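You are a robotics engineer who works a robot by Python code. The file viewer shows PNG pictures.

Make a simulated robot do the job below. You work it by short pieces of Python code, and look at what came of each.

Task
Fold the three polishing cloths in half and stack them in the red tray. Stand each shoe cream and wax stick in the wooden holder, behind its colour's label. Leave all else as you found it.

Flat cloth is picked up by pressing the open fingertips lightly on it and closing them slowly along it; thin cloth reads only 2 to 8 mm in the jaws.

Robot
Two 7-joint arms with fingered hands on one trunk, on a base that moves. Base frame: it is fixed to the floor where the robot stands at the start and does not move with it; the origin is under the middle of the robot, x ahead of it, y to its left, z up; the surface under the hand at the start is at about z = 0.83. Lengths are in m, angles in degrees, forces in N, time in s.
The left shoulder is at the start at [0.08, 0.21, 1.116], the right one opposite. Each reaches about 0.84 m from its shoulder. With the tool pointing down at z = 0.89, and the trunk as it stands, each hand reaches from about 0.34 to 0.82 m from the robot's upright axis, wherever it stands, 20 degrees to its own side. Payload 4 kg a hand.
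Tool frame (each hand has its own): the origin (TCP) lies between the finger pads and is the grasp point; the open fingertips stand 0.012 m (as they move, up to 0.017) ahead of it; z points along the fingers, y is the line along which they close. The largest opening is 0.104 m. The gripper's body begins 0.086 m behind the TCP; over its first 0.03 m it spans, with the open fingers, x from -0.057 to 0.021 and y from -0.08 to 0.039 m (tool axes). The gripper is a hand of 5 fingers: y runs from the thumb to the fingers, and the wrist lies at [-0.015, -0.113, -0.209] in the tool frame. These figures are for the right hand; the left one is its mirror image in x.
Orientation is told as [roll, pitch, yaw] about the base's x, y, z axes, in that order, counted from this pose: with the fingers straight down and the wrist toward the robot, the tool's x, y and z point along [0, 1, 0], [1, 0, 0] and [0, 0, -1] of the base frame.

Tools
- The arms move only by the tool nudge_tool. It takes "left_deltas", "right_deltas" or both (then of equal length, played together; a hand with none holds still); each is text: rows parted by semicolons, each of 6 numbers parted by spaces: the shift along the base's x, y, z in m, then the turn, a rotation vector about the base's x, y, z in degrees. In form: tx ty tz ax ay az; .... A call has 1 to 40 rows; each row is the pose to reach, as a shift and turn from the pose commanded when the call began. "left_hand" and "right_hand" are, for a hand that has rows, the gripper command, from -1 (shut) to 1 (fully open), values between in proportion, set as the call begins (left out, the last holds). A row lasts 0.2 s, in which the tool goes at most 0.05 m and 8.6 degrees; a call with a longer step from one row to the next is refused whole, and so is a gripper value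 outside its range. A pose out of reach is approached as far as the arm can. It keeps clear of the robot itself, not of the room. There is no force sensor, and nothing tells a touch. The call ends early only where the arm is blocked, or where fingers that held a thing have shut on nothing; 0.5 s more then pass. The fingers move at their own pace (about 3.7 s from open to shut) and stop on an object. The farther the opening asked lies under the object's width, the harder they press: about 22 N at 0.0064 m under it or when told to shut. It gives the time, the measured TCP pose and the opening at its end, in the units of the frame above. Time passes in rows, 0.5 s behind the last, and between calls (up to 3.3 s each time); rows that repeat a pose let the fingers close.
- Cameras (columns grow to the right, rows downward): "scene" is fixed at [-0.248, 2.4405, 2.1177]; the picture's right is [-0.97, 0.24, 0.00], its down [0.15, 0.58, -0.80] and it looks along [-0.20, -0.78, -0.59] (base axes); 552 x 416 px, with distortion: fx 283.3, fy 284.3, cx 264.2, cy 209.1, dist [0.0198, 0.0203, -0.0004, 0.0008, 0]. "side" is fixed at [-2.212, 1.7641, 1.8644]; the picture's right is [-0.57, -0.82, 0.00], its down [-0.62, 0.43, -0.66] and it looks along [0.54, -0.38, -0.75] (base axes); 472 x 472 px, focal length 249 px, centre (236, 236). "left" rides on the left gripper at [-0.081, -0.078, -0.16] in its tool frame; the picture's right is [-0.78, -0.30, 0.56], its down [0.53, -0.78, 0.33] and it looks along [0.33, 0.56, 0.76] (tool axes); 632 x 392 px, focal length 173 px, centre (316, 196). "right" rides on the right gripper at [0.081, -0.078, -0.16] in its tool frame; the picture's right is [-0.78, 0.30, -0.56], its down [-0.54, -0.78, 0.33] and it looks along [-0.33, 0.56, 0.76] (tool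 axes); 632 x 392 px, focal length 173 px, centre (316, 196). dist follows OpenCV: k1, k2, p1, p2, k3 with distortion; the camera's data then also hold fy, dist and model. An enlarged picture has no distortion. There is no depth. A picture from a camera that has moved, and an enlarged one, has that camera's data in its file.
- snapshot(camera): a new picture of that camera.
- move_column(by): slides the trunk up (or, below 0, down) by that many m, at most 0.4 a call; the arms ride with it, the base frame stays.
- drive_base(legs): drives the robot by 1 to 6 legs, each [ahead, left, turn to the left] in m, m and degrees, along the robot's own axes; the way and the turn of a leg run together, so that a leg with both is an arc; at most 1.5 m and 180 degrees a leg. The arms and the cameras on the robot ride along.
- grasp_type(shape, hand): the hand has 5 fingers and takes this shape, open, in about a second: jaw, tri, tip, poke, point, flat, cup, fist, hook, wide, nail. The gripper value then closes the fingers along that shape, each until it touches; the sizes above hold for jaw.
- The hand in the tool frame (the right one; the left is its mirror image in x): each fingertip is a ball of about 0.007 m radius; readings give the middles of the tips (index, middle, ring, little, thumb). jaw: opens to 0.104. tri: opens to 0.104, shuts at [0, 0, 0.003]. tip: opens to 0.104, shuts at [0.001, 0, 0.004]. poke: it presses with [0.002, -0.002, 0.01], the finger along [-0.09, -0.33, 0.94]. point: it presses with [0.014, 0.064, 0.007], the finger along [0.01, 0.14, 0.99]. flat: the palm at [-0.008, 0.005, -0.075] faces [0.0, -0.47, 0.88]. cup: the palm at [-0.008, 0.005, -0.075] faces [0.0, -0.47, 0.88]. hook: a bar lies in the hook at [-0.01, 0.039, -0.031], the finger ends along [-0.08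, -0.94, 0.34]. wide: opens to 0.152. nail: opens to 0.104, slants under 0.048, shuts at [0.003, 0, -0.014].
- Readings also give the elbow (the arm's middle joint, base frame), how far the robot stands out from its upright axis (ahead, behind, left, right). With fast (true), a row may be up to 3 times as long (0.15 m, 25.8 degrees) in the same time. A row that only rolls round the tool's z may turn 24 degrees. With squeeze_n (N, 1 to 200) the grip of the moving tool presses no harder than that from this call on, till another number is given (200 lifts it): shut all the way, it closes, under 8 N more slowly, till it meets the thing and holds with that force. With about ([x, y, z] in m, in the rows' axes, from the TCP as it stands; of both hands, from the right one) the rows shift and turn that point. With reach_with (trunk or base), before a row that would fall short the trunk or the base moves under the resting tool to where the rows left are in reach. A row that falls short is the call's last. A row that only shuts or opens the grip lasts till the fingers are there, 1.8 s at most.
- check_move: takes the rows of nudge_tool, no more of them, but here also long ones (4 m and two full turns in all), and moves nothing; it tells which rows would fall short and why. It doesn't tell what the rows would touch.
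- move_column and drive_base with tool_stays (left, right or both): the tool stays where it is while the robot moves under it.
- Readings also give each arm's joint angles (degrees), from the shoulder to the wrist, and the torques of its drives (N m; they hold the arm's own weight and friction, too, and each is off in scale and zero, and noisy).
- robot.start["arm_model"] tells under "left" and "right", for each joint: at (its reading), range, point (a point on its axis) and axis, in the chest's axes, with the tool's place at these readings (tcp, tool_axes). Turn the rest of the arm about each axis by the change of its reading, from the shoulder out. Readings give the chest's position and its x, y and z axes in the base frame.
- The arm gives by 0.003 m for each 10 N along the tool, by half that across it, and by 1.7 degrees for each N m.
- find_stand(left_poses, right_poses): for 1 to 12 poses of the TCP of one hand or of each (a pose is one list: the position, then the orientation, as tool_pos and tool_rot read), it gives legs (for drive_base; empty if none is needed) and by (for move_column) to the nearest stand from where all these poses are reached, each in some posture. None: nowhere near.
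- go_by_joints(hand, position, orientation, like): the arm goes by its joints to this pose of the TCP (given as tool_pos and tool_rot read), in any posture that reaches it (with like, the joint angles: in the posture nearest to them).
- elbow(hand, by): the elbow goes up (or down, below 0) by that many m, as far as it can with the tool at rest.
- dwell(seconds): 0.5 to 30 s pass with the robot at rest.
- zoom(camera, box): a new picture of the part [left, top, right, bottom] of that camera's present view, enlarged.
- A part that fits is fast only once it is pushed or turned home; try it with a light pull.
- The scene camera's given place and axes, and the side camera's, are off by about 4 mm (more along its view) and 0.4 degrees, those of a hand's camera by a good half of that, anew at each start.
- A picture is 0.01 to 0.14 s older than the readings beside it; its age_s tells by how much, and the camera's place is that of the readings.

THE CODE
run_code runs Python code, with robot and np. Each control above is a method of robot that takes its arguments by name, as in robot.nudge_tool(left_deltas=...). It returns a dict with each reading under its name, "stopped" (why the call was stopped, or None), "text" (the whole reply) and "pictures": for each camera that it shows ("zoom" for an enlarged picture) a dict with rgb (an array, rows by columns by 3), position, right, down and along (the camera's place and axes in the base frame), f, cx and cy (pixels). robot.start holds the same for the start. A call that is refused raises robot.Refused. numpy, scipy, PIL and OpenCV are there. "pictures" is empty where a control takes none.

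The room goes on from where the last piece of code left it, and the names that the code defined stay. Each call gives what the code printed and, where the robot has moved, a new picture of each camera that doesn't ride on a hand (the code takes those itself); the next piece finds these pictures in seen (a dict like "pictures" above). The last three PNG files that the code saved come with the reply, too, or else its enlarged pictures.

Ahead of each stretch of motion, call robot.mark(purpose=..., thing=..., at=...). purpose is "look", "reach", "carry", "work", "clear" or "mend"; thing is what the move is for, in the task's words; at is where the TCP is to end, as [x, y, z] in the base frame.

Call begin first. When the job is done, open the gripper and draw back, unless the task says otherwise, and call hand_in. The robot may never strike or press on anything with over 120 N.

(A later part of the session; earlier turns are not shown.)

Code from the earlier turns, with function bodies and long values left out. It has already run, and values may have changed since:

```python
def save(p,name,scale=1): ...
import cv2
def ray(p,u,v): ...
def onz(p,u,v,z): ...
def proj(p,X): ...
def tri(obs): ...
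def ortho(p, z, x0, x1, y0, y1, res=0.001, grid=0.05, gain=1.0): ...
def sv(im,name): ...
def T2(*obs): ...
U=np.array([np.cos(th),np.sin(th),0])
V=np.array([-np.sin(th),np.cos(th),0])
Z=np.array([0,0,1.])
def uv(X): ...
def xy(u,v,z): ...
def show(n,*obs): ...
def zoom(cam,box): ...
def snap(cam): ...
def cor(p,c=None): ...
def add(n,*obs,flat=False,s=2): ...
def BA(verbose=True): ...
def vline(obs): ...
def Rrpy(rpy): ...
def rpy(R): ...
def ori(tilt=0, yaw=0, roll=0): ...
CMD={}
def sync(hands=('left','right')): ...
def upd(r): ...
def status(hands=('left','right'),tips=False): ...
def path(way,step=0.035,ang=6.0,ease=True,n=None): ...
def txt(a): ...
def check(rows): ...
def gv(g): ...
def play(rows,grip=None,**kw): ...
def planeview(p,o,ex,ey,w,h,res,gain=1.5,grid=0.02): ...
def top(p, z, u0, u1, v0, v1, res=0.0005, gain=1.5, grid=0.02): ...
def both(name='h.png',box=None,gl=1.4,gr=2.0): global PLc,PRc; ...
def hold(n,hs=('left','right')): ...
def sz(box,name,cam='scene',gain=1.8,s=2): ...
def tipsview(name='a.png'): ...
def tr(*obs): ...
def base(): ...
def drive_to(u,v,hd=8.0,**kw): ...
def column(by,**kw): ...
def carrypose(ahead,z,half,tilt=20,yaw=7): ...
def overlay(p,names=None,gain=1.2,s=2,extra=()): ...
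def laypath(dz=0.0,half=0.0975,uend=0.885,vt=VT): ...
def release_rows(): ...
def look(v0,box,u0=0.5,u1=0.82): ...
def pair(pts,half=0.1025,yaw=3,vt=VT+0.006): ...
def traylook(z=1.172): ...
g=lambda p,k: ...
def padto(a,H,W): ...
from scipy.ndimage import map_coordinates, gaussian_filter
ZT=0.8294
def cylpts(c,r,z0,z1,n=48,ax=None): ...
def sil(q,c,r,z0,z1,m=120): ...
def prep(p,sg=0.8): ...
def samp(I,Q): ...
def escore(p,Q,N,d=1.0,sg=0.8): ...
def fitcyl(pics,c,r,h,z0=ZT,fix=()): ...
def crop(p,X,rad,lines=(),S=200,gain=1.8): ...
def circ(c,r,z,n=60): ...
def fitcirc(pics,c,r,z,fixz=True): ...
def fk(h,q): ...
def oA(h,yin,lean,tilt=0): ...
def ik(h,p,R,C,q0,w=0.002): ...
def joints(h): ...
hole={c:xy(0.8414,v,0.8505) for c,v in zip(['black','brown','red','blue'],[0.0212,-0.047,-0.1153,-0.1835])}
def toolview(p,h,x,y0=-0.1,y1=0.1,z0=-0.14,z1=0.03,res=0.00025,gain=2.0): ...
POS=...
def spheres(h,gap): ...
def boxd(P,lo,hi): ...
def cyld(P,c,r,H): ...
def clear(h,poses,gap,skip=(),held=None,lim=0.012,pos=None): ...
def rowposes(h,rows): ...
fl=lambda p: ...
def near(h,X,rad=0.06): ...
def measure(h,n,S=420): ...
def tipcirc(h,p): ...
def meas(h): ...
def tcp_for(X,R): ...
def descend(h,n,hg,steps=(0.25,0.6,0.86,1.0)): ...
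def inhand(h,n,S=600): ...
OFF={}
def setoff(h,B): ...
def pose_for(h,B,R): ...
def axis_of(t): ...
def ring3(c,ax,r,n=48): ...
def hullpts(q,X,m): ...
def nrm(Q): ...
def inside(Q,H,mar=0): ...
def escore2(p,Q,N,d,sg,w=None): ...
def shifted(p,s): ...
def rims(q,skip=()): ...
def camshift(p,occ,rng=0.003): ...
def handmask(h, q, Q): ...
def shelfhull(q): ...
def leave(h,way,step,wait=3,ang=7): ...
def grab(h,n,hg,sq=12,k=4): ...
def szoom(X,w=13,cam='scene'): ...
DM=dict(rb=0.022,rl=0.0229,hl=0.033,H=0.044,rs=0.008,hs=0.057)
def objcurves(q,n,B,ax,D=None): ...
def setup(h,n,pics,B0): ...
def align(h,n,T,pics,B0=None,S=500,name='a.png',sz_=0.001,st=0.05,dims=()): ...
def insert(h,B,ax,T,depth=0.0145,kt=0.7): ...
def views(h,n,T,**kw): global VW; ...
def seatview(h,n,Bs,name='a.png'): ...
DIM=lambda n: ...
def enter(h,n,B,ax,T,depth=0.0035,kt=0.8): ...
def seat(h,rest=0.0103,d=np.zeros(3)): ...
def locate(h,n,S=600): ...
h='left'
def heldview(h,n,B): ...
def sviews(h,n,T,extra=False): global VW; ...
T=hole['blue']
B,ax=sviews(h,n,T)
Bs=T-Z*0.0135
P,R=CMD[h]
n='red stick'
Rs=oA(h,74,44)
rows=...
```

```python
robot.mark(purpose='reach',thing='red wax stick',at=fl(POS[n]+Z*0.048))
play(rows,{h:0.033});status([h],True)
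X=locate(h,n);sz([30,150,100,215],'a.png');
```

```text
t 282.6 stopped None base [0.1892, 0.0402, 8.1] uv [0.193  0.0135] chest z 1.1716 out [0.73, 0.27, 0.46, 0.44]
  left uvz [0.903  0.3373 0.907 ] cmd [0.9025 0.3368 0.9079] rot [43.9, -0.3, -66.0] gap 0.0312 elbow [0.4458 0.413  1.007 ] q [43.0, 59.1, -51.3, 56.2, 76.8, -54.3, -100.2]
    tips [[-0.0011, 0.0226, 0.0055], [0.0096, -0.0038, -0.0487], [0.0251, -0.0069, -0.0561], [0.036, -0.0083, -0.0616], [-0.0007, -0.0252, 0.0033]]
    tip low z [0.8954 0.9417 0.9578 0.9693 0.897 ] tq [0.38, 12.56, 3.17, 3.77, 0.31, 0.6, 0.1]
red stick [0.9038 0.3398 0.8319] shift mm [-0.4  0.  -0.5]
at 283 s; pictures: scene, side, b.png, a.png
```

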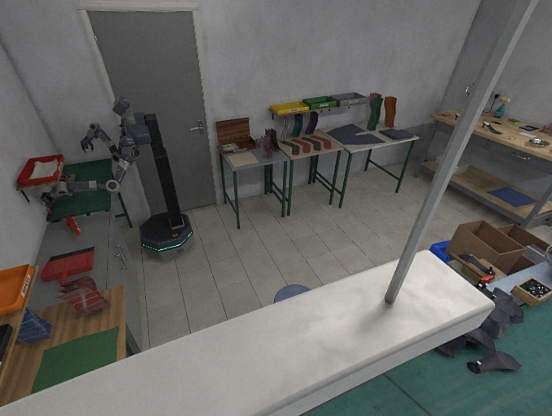

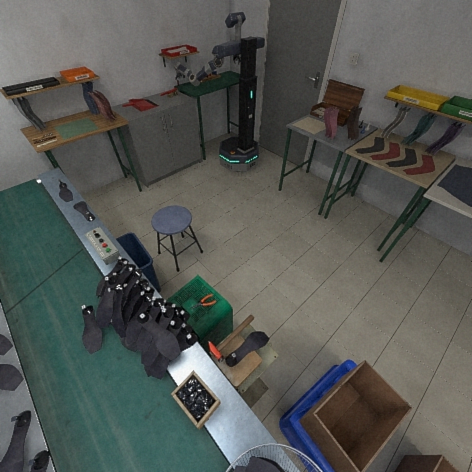

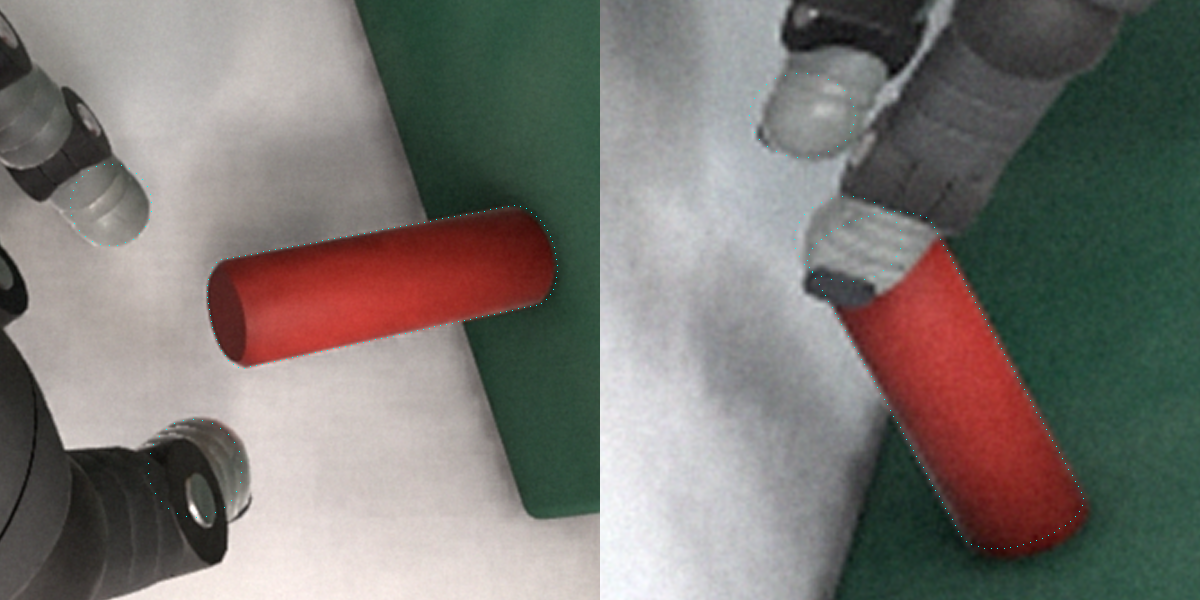

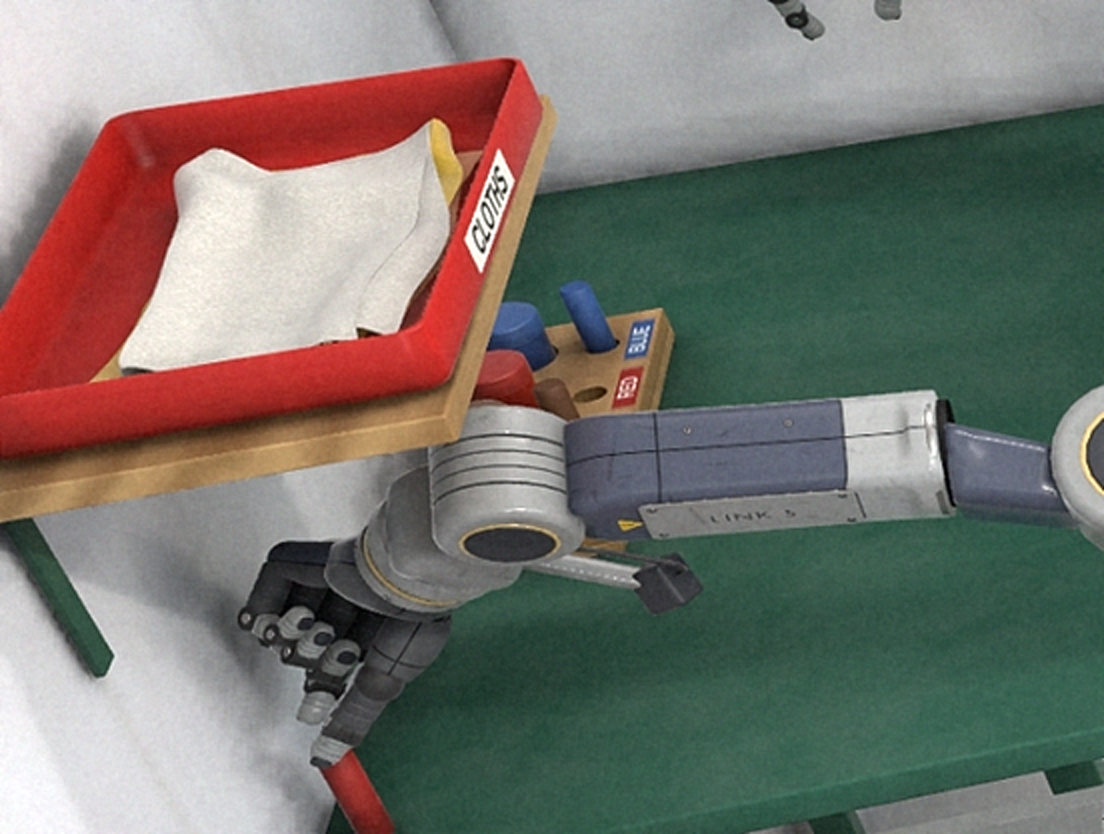

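```python
POS[n]=X
grab(h,n,0.046,sq=8,k=4);B=POS[n];heldview(h,n,B)
T=hole['red']-U*0.0008-V*0.0005+Z*0.002;Rp=oA(h,62,44)
way={h:[pose_for(h,B+Z*0.014-U*0.002,oA(h,74,44)),pose_for(h,xy(0.865,0.30,ZT+0.032),oA(h,73,44)),pose_for(h,xy(0.803,0.12,ZT+0.046),oA(h,69,44)),pose_for(h,xy(0.797,-0.04,ZT+0.052),oA(h,64,44)),pose_for(h,xy(0.817,-0.107,ZT+0.048),Rp),pose_for(h,T+Z*0.014,Rp),pose_for(h,T+Z*0.005,Rp)]}
rows=path(way,step=[0.014,0.032,0.048,0.048,0.04,0.02,0.012],ang=7);print(len(rows[h]));r=check(rows)
print(clear(h,rowposes(h,rows),0.016,held=(n,OFF[h]),lim=0.03))
print('seated, open:',clear(h,[pose_for(h,T-Z*0.0135,Rp)],0.032,skip=[n],lim=0.025))
```

```text
descent: thumb-red stick 4.0@2; index-red stick 9.4@1
t 285.9 stopped None base [0.1892, 0.0402, 8.1] uv [0.193  0.0135] chest z 1.172 out [0.72, 0.27, 0.46, 0.44]
  left uvz [0.9018 0.3377 0.8809] cmd [0.9016 0.3364 0.8813] rot [43.9, -0.3, -66.0] gap 0.0165 elbow [0.4413 0.4096 0.999 ] q [43.2, 57.1, -52.7, 54.4, 78.3, -51.7, -103.4]
    tips [[-0.0008, 0.0133, 0.0038], [0.0092, -0.0031, -0.0566], [0.025, -0.0067, -0.0638], [0.0356, -0.0068, -0.0688], [-0.0006, -0.0147, 0.0028]]
    tip low z [0.8707 0.921  0.9372 0.9481 0.8714] tq [0.17, 12.71, 2.97, 4.03, 0.31, 0.53, 0.04]
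17
every row is in reach
left fingertips at the last pose, as now bent (base frame): [[0.857, -0.009, 0.903], [0.82, -0.016, 0.953], [0.822, -0.01, 0.97], [0.826, -0.007, 0.981], [0.84, 0.013, 0.904]]
held-holder 7.0@16; held-table 9.6@0; little-wall 15.8@0; held-red cream 19.4@15; ring-wall 22.1@0; index-blue stick 22.9@16; index-wall 23.5@0; held-wall 24.3@0; index-red cream 25.7@16; held-brown stick 25.8@11; held-black stick 28.5@9; wrist-arm of bracket 29.7@1
seated, open: index-blue stick 6.7@0; index-red cream 17.7@0; middle-blue stick 20.3@0
at 286 s; pictures: scene, side, a.png
```

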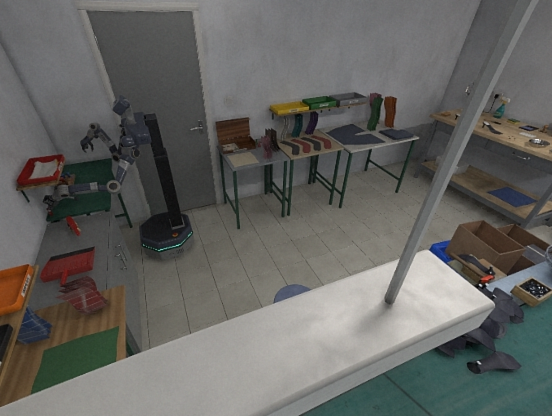

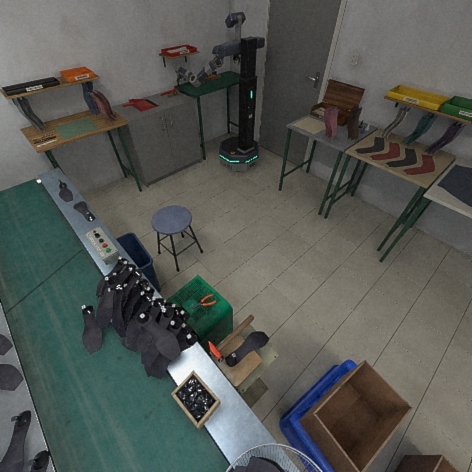

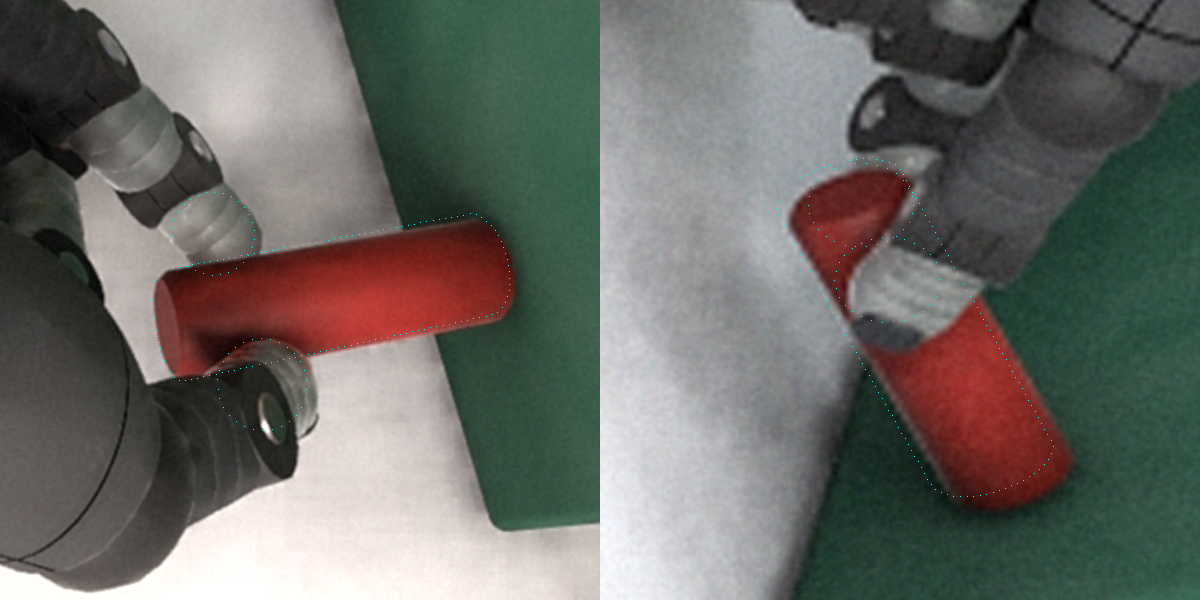

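```python
robot.mark(purpose='carry',thing='red wax stick',at=fl(pose_for(h,hole['red']-Z*0.0135,Rp)[0]))
play(rows);status([h],True)
T=hole['red'];B,ax=sviews(h,n,T)
```

```text
t 290.5 stopped None base [0.1892, 0.0402, 8.1] uv [0.193  0.0135] chest z 1.1722 out [0.66, 0.27, 0.29, 0.45]
  left uvz [ 0.8396 -0.1169  0.9063] cmd [ 0.8391 -0.1186  0.9065] rot [44.2, -0.1, -54.0] gap 0.0147 elbow [0.5268 0.1845 1.017 ] q [-14.0, 61.0, -58.0, 57.0, 8.7, -56.5, -7.9]
    tips [[-0.0008, 0.0133, 0.0038], [0.0093, -0.0015, -0.0594], [0.0251, -0.0029, -0.0654], [0.0371, -0.0048, -0.0709], [-0.0011, -0.0148, 0.0031]]
    tip low z [0.896  0.9484 0.9637 0.976  0.8963] tq [0.36, 13.47, 2.94, 3.34, -0.54, 0.48, 0.03]
bottom predicted [ 0.8413 -0.1141  0.8573]
left shift mm [-0.31  0.75]; scene shift mm [ 1.31 -0.14]; 
fit mm [ 0.96 -1.47 -1.65] tilt deg (top toward u, v) [1.1 1.1] bottom - hole mm [ 0.8 -0.3  5.1] {}
at 290 s; pictures: scene, side, a.png
```

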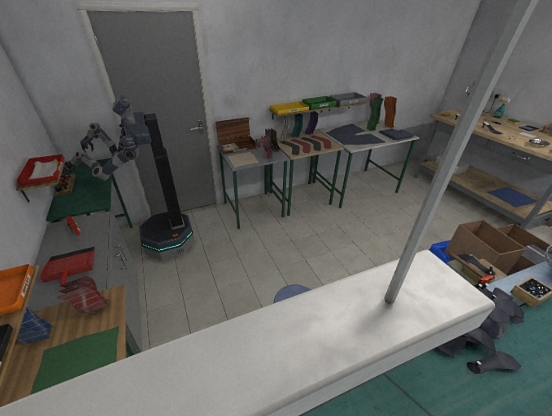

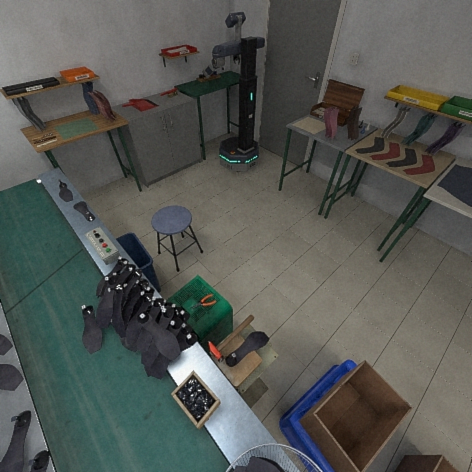

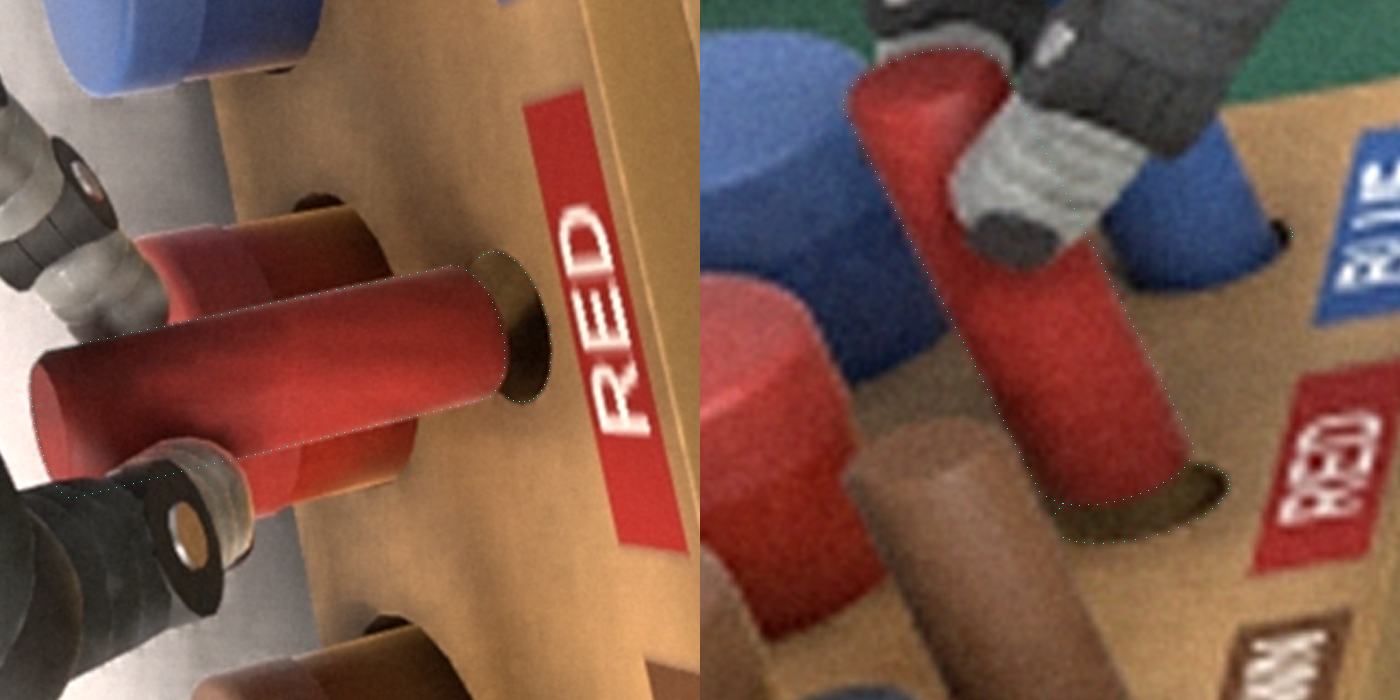

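```python
e=enter(h,n,B,ax,T+V*0.0005,kt=0)
if abs(e[2])<0.8:
    e=seat(h,rest=0.0098,d=-V*(e[1]+0.5)*0.001*0.7)
    Bs=T-Z*0.0135;seatview(h,n,Bs,'b.png');POS[n]=Bs
```

```text
lag mm [-0.4 -0.9  0.5] gap 0.0147
seat lag mm [ 0.1  0.5 -0.1] gap 0.0147
at 293 s; pictures: scene, side, a.png, b.png
```

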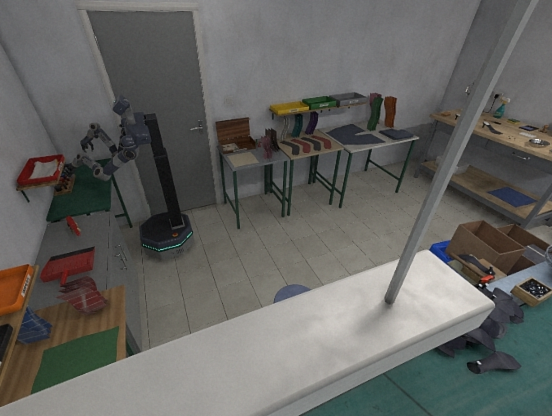

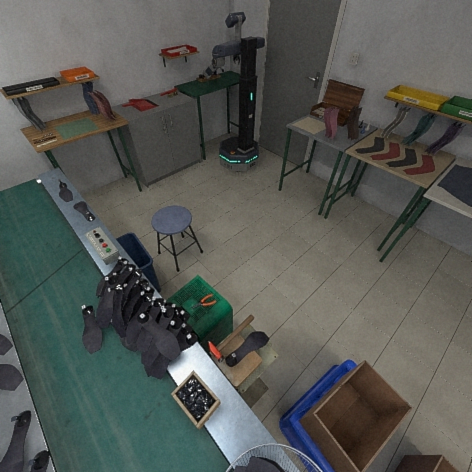

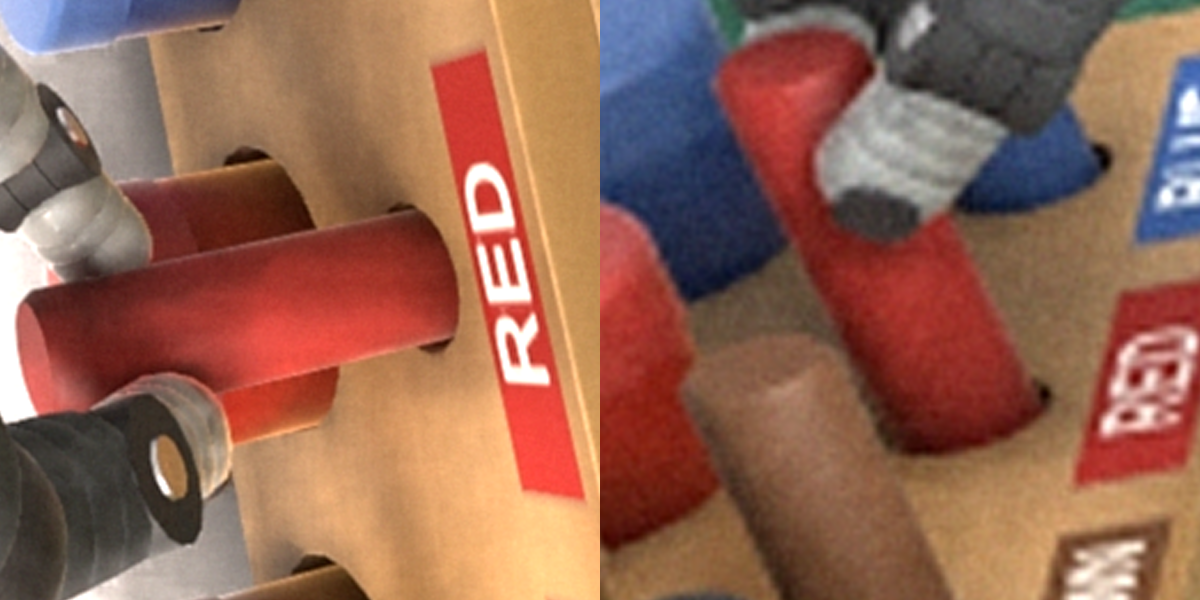

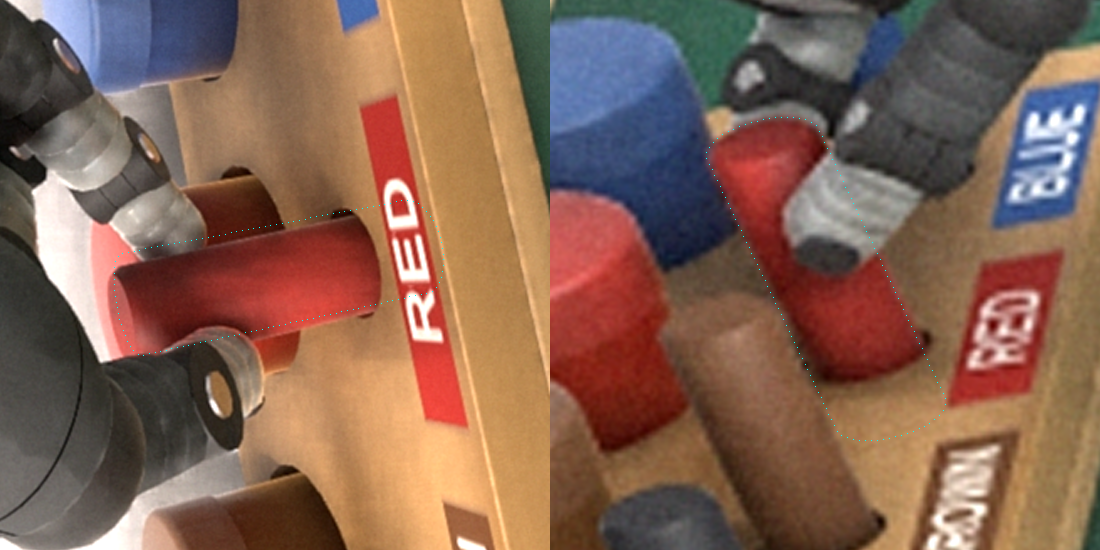

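```python
P,R=CMD[h];End=xy(0.67,0.08,0.985)
robot.mark(purpose='clear',thing='red wax stick',at=fl(End))
rows=leave(h,[(P+Z*0.028-U*0.003,R),(P+Z*0.05-U*0.03+V*0.012,oA(h,60,43))],[0.018,0.03])
print(clear(h,rowposes(h,rows),0.03,lim=0.02));play(rows,{h:0.030})
rl=path({h:[(xy(0.73,-0.01,0.968),oA(h,52,38)),(End,oA(h,45,34))]},step=0.028)[h]
rows={'left':rl,'right':np.zeros_like(rl)};print(len(rl),clear(h,rowposes(h,rows),0.104,lim=0.03));r=check(rows)
play(rows,{'left':0.104,'right':0.104});status()
FL=zoom('left',[250,60,440,240]);sv(g(FL,1.6),'a.png')
ps=sz([15,150,95,215],'b.png');pd=sz([150,35,230,115],'c.png',cam='side')
```

```text
thumb-red stick 5.6@3; index-red stick 6.7@0; index-blue stick 8.2@0; index-red cream 18.0@0
10 free
every row is in reach
left fingertips at the last pose, as now bent (base frame): [[0.672, 0.162, 0.982], [0.638, 0.16, 1.028], [0.641, 0.169, 1.045], [0.644, 0.174, 1.056], [0.636, 0.189, 0.982]]
right fingertips at the last pose, as now bent (base frame): [[0.727, -0.265, 0.976], [0.702, -0.275, 1.029], [0.705, -0.29, 1.038], [0.707, -0.299, 1.047], [0.684, -0.283, 0.977]]
t 298.7 stopped None base [0.1892, 0.0402, 8.1] uv [0.193  0.0135] chest z 1.1724 out [0.53, 0.27, 0.34, 0.44]
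  left uvz [0.6702 0.0809 0.9851] cmd [0.67  0.08  0.985] rot [33.8, 0.1, -37.1] gap 0.1041 elbow [0.471  0.2973 0.956 ] q [14.3, 46.1, -55.7, 117.1, 9.7, -102.7, -4.8]
  right uvz [ 0.6608 -0.3687  0.9804] cmd [ 0.66 -0.37  0.98] rot [-9.8, -0.2, 23.1] gap 0.0936 elbow [ 0.426 -0.281  0.93 ] q [31.5, 39.9, 4.4, 106.5, 21.3, -113.0, -39.6]
at 299 s; pictures: scene, side, a.png, b.png, c.png
```

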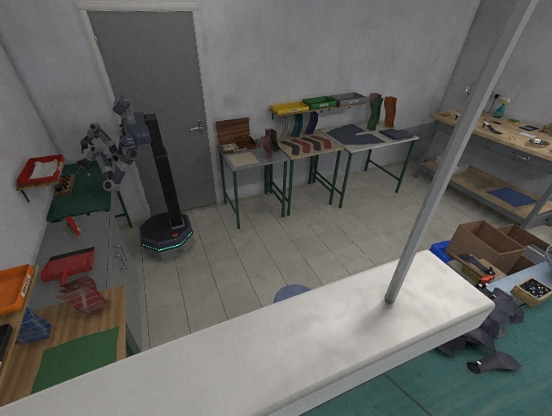

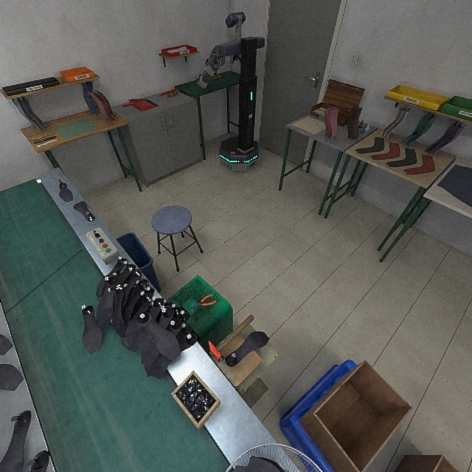

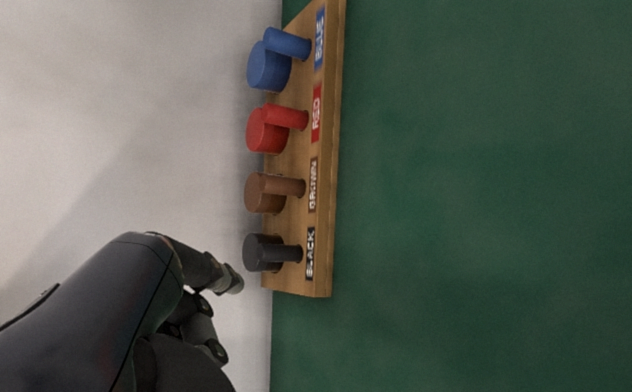

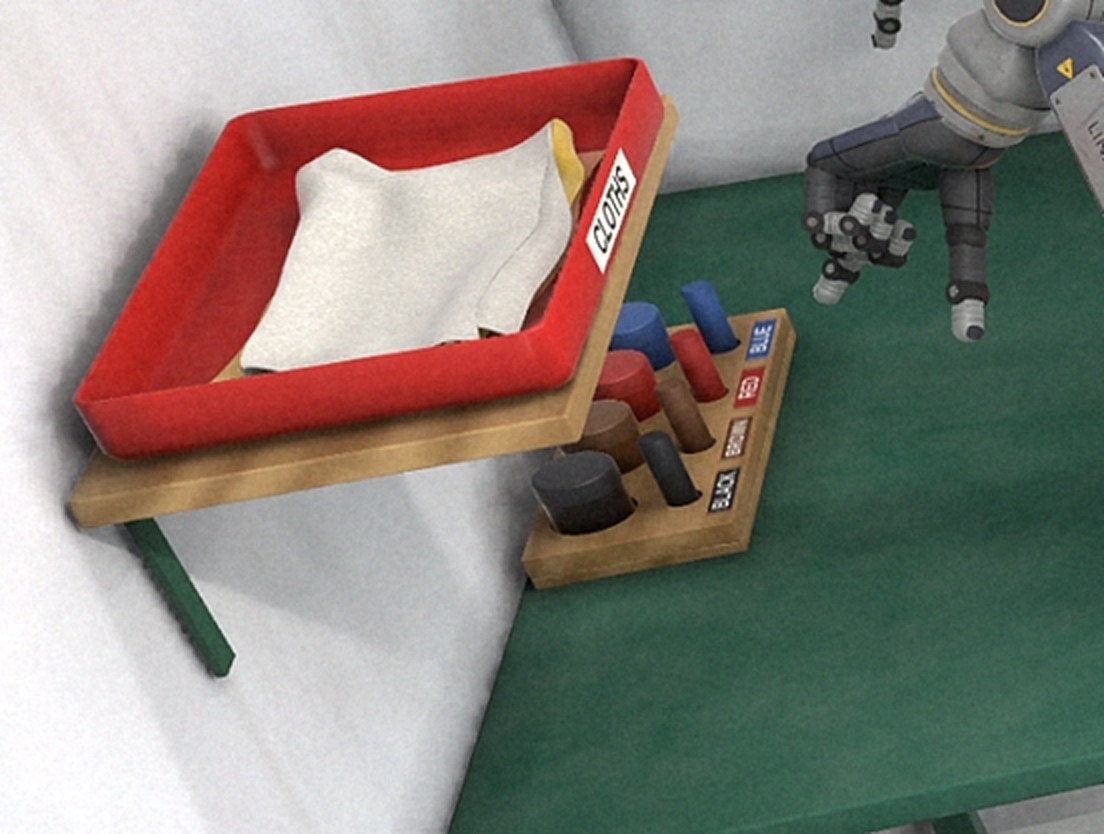

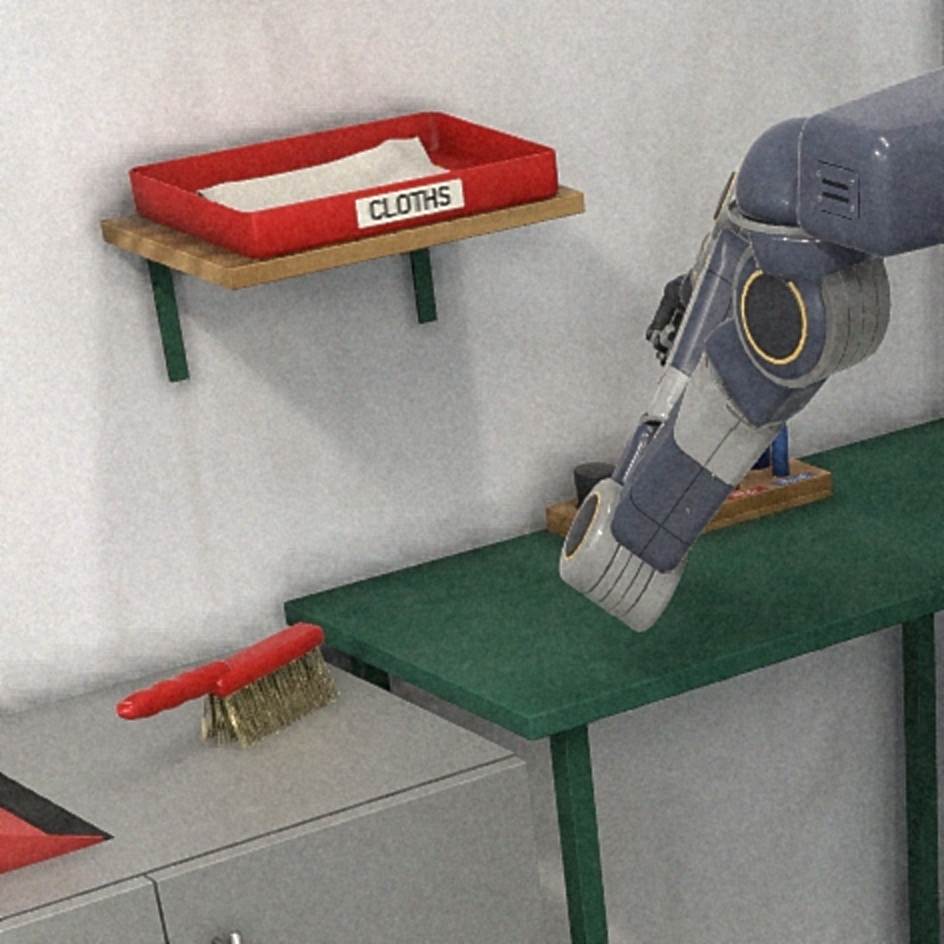

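```python
SH2=zoom('scene',[42,160,88,205]);FL=zoom('left',[290,60,380,210])
ims=[]
for p in (FL,SH2):
    q=cor(p);s,Qr,pm=camshift(p,[objcurves(q,m,POS[m],Z)[2] for m in POS],rng=0.002) if p is SH2 else (np.zeros(2),None,None)
    q=shifted(p,s);im=cv2.resize(g(p,1.9),None,fx=2,fy=2,interpolation=cv2.INTER_CUBIC)
    for m in POS:
        r0,H=DIM(m)
        for a in proj(q,circ(POS[m],r0,POS[m][2]+H+0.0007,36))*2: cv2.circle(im,(int(a[0]),int(a[1])),1,(0,255,255),-1)
    ims.append(im)
sv(np.hstack([ims[0][:784,350:950],ims[1][:784,300:850]]),'a.png')
st=robot.start['pictures'];out=[]
for c in ('scene','side'):
    a=st[c]['rgb'];b=snap(c)['rgb'];d=np.abs(gaussian_filter(a.astype(float),(1,1,0))/a.mean()-gaussian_filter(b.astype(float),(1,1,0))/b.mean()).max(2)
    out.append(padto(np.hstack([a,b,np.repeat(np.clip(d*500,0,255).astype(np.uint8)[...,None],3,2)]),a.shape[0],1656))
sv(np.vstack(out),'b.png')
```

```text
at 302 s; pictures: a.png, b.png
```

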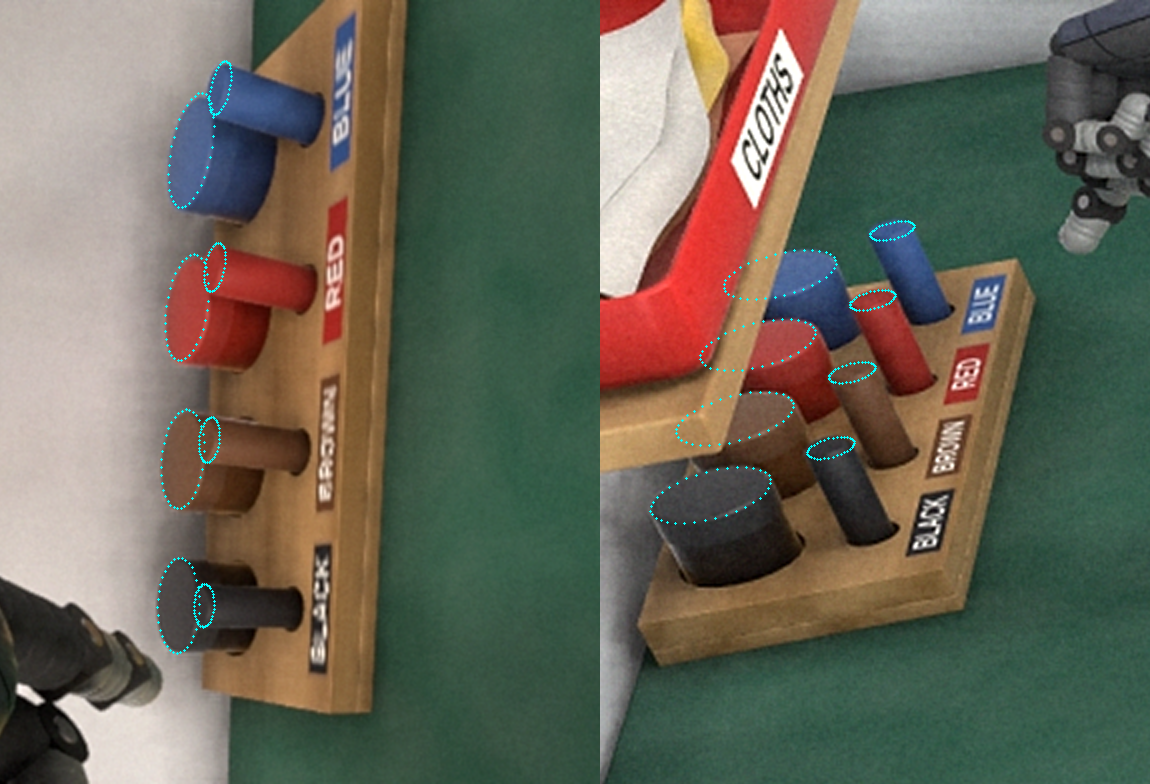

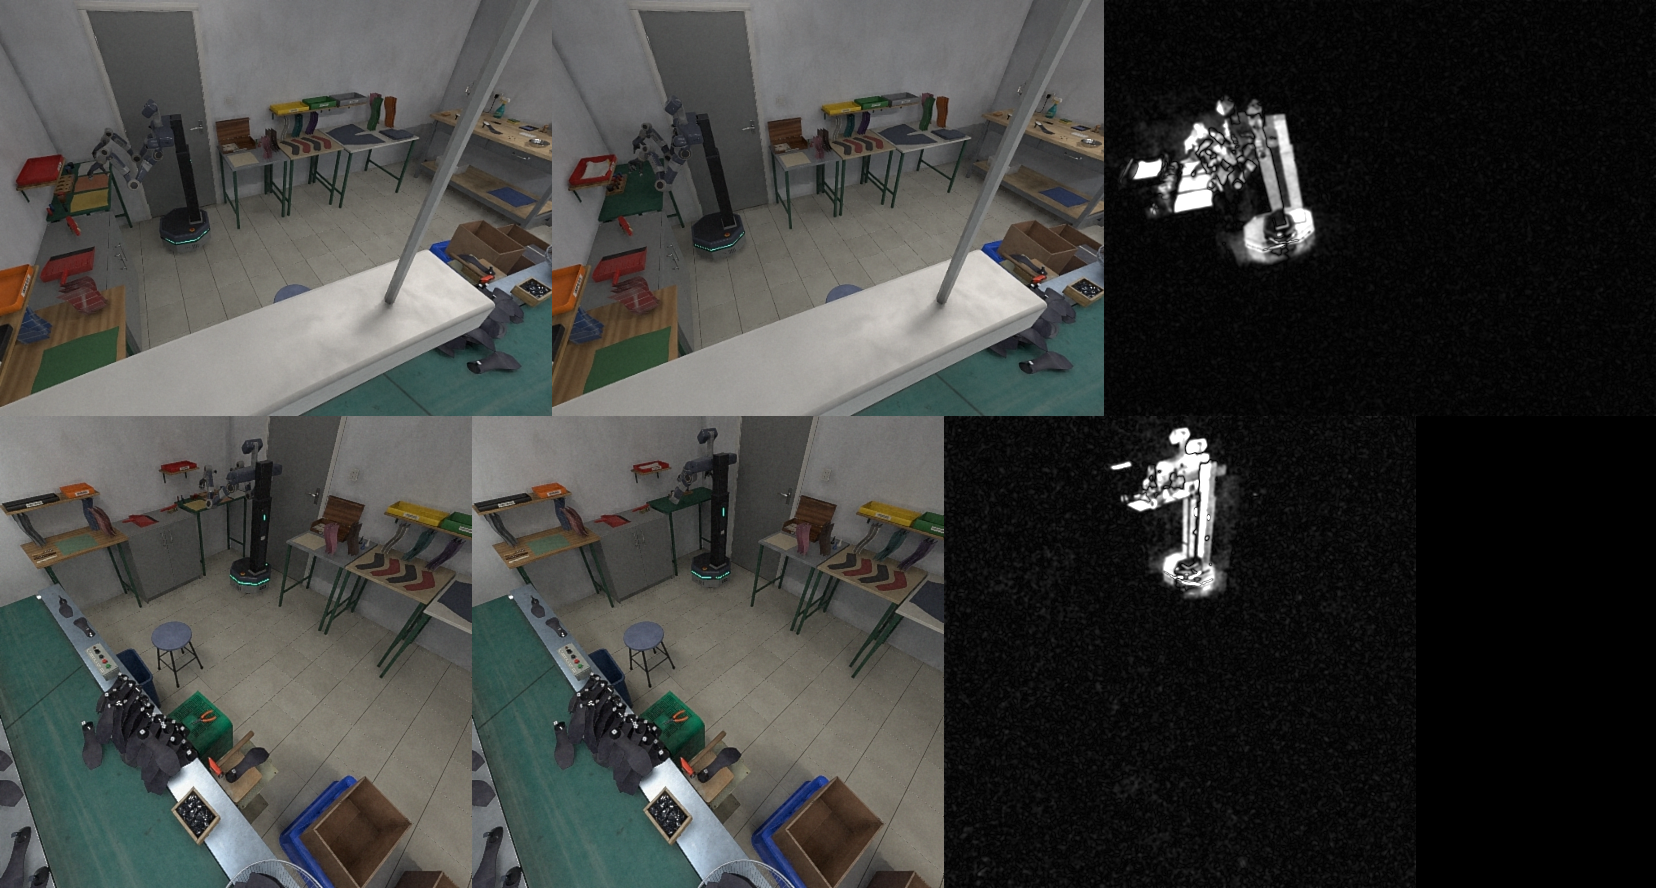

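Request:
hand_in()

```text
Handed in.
```

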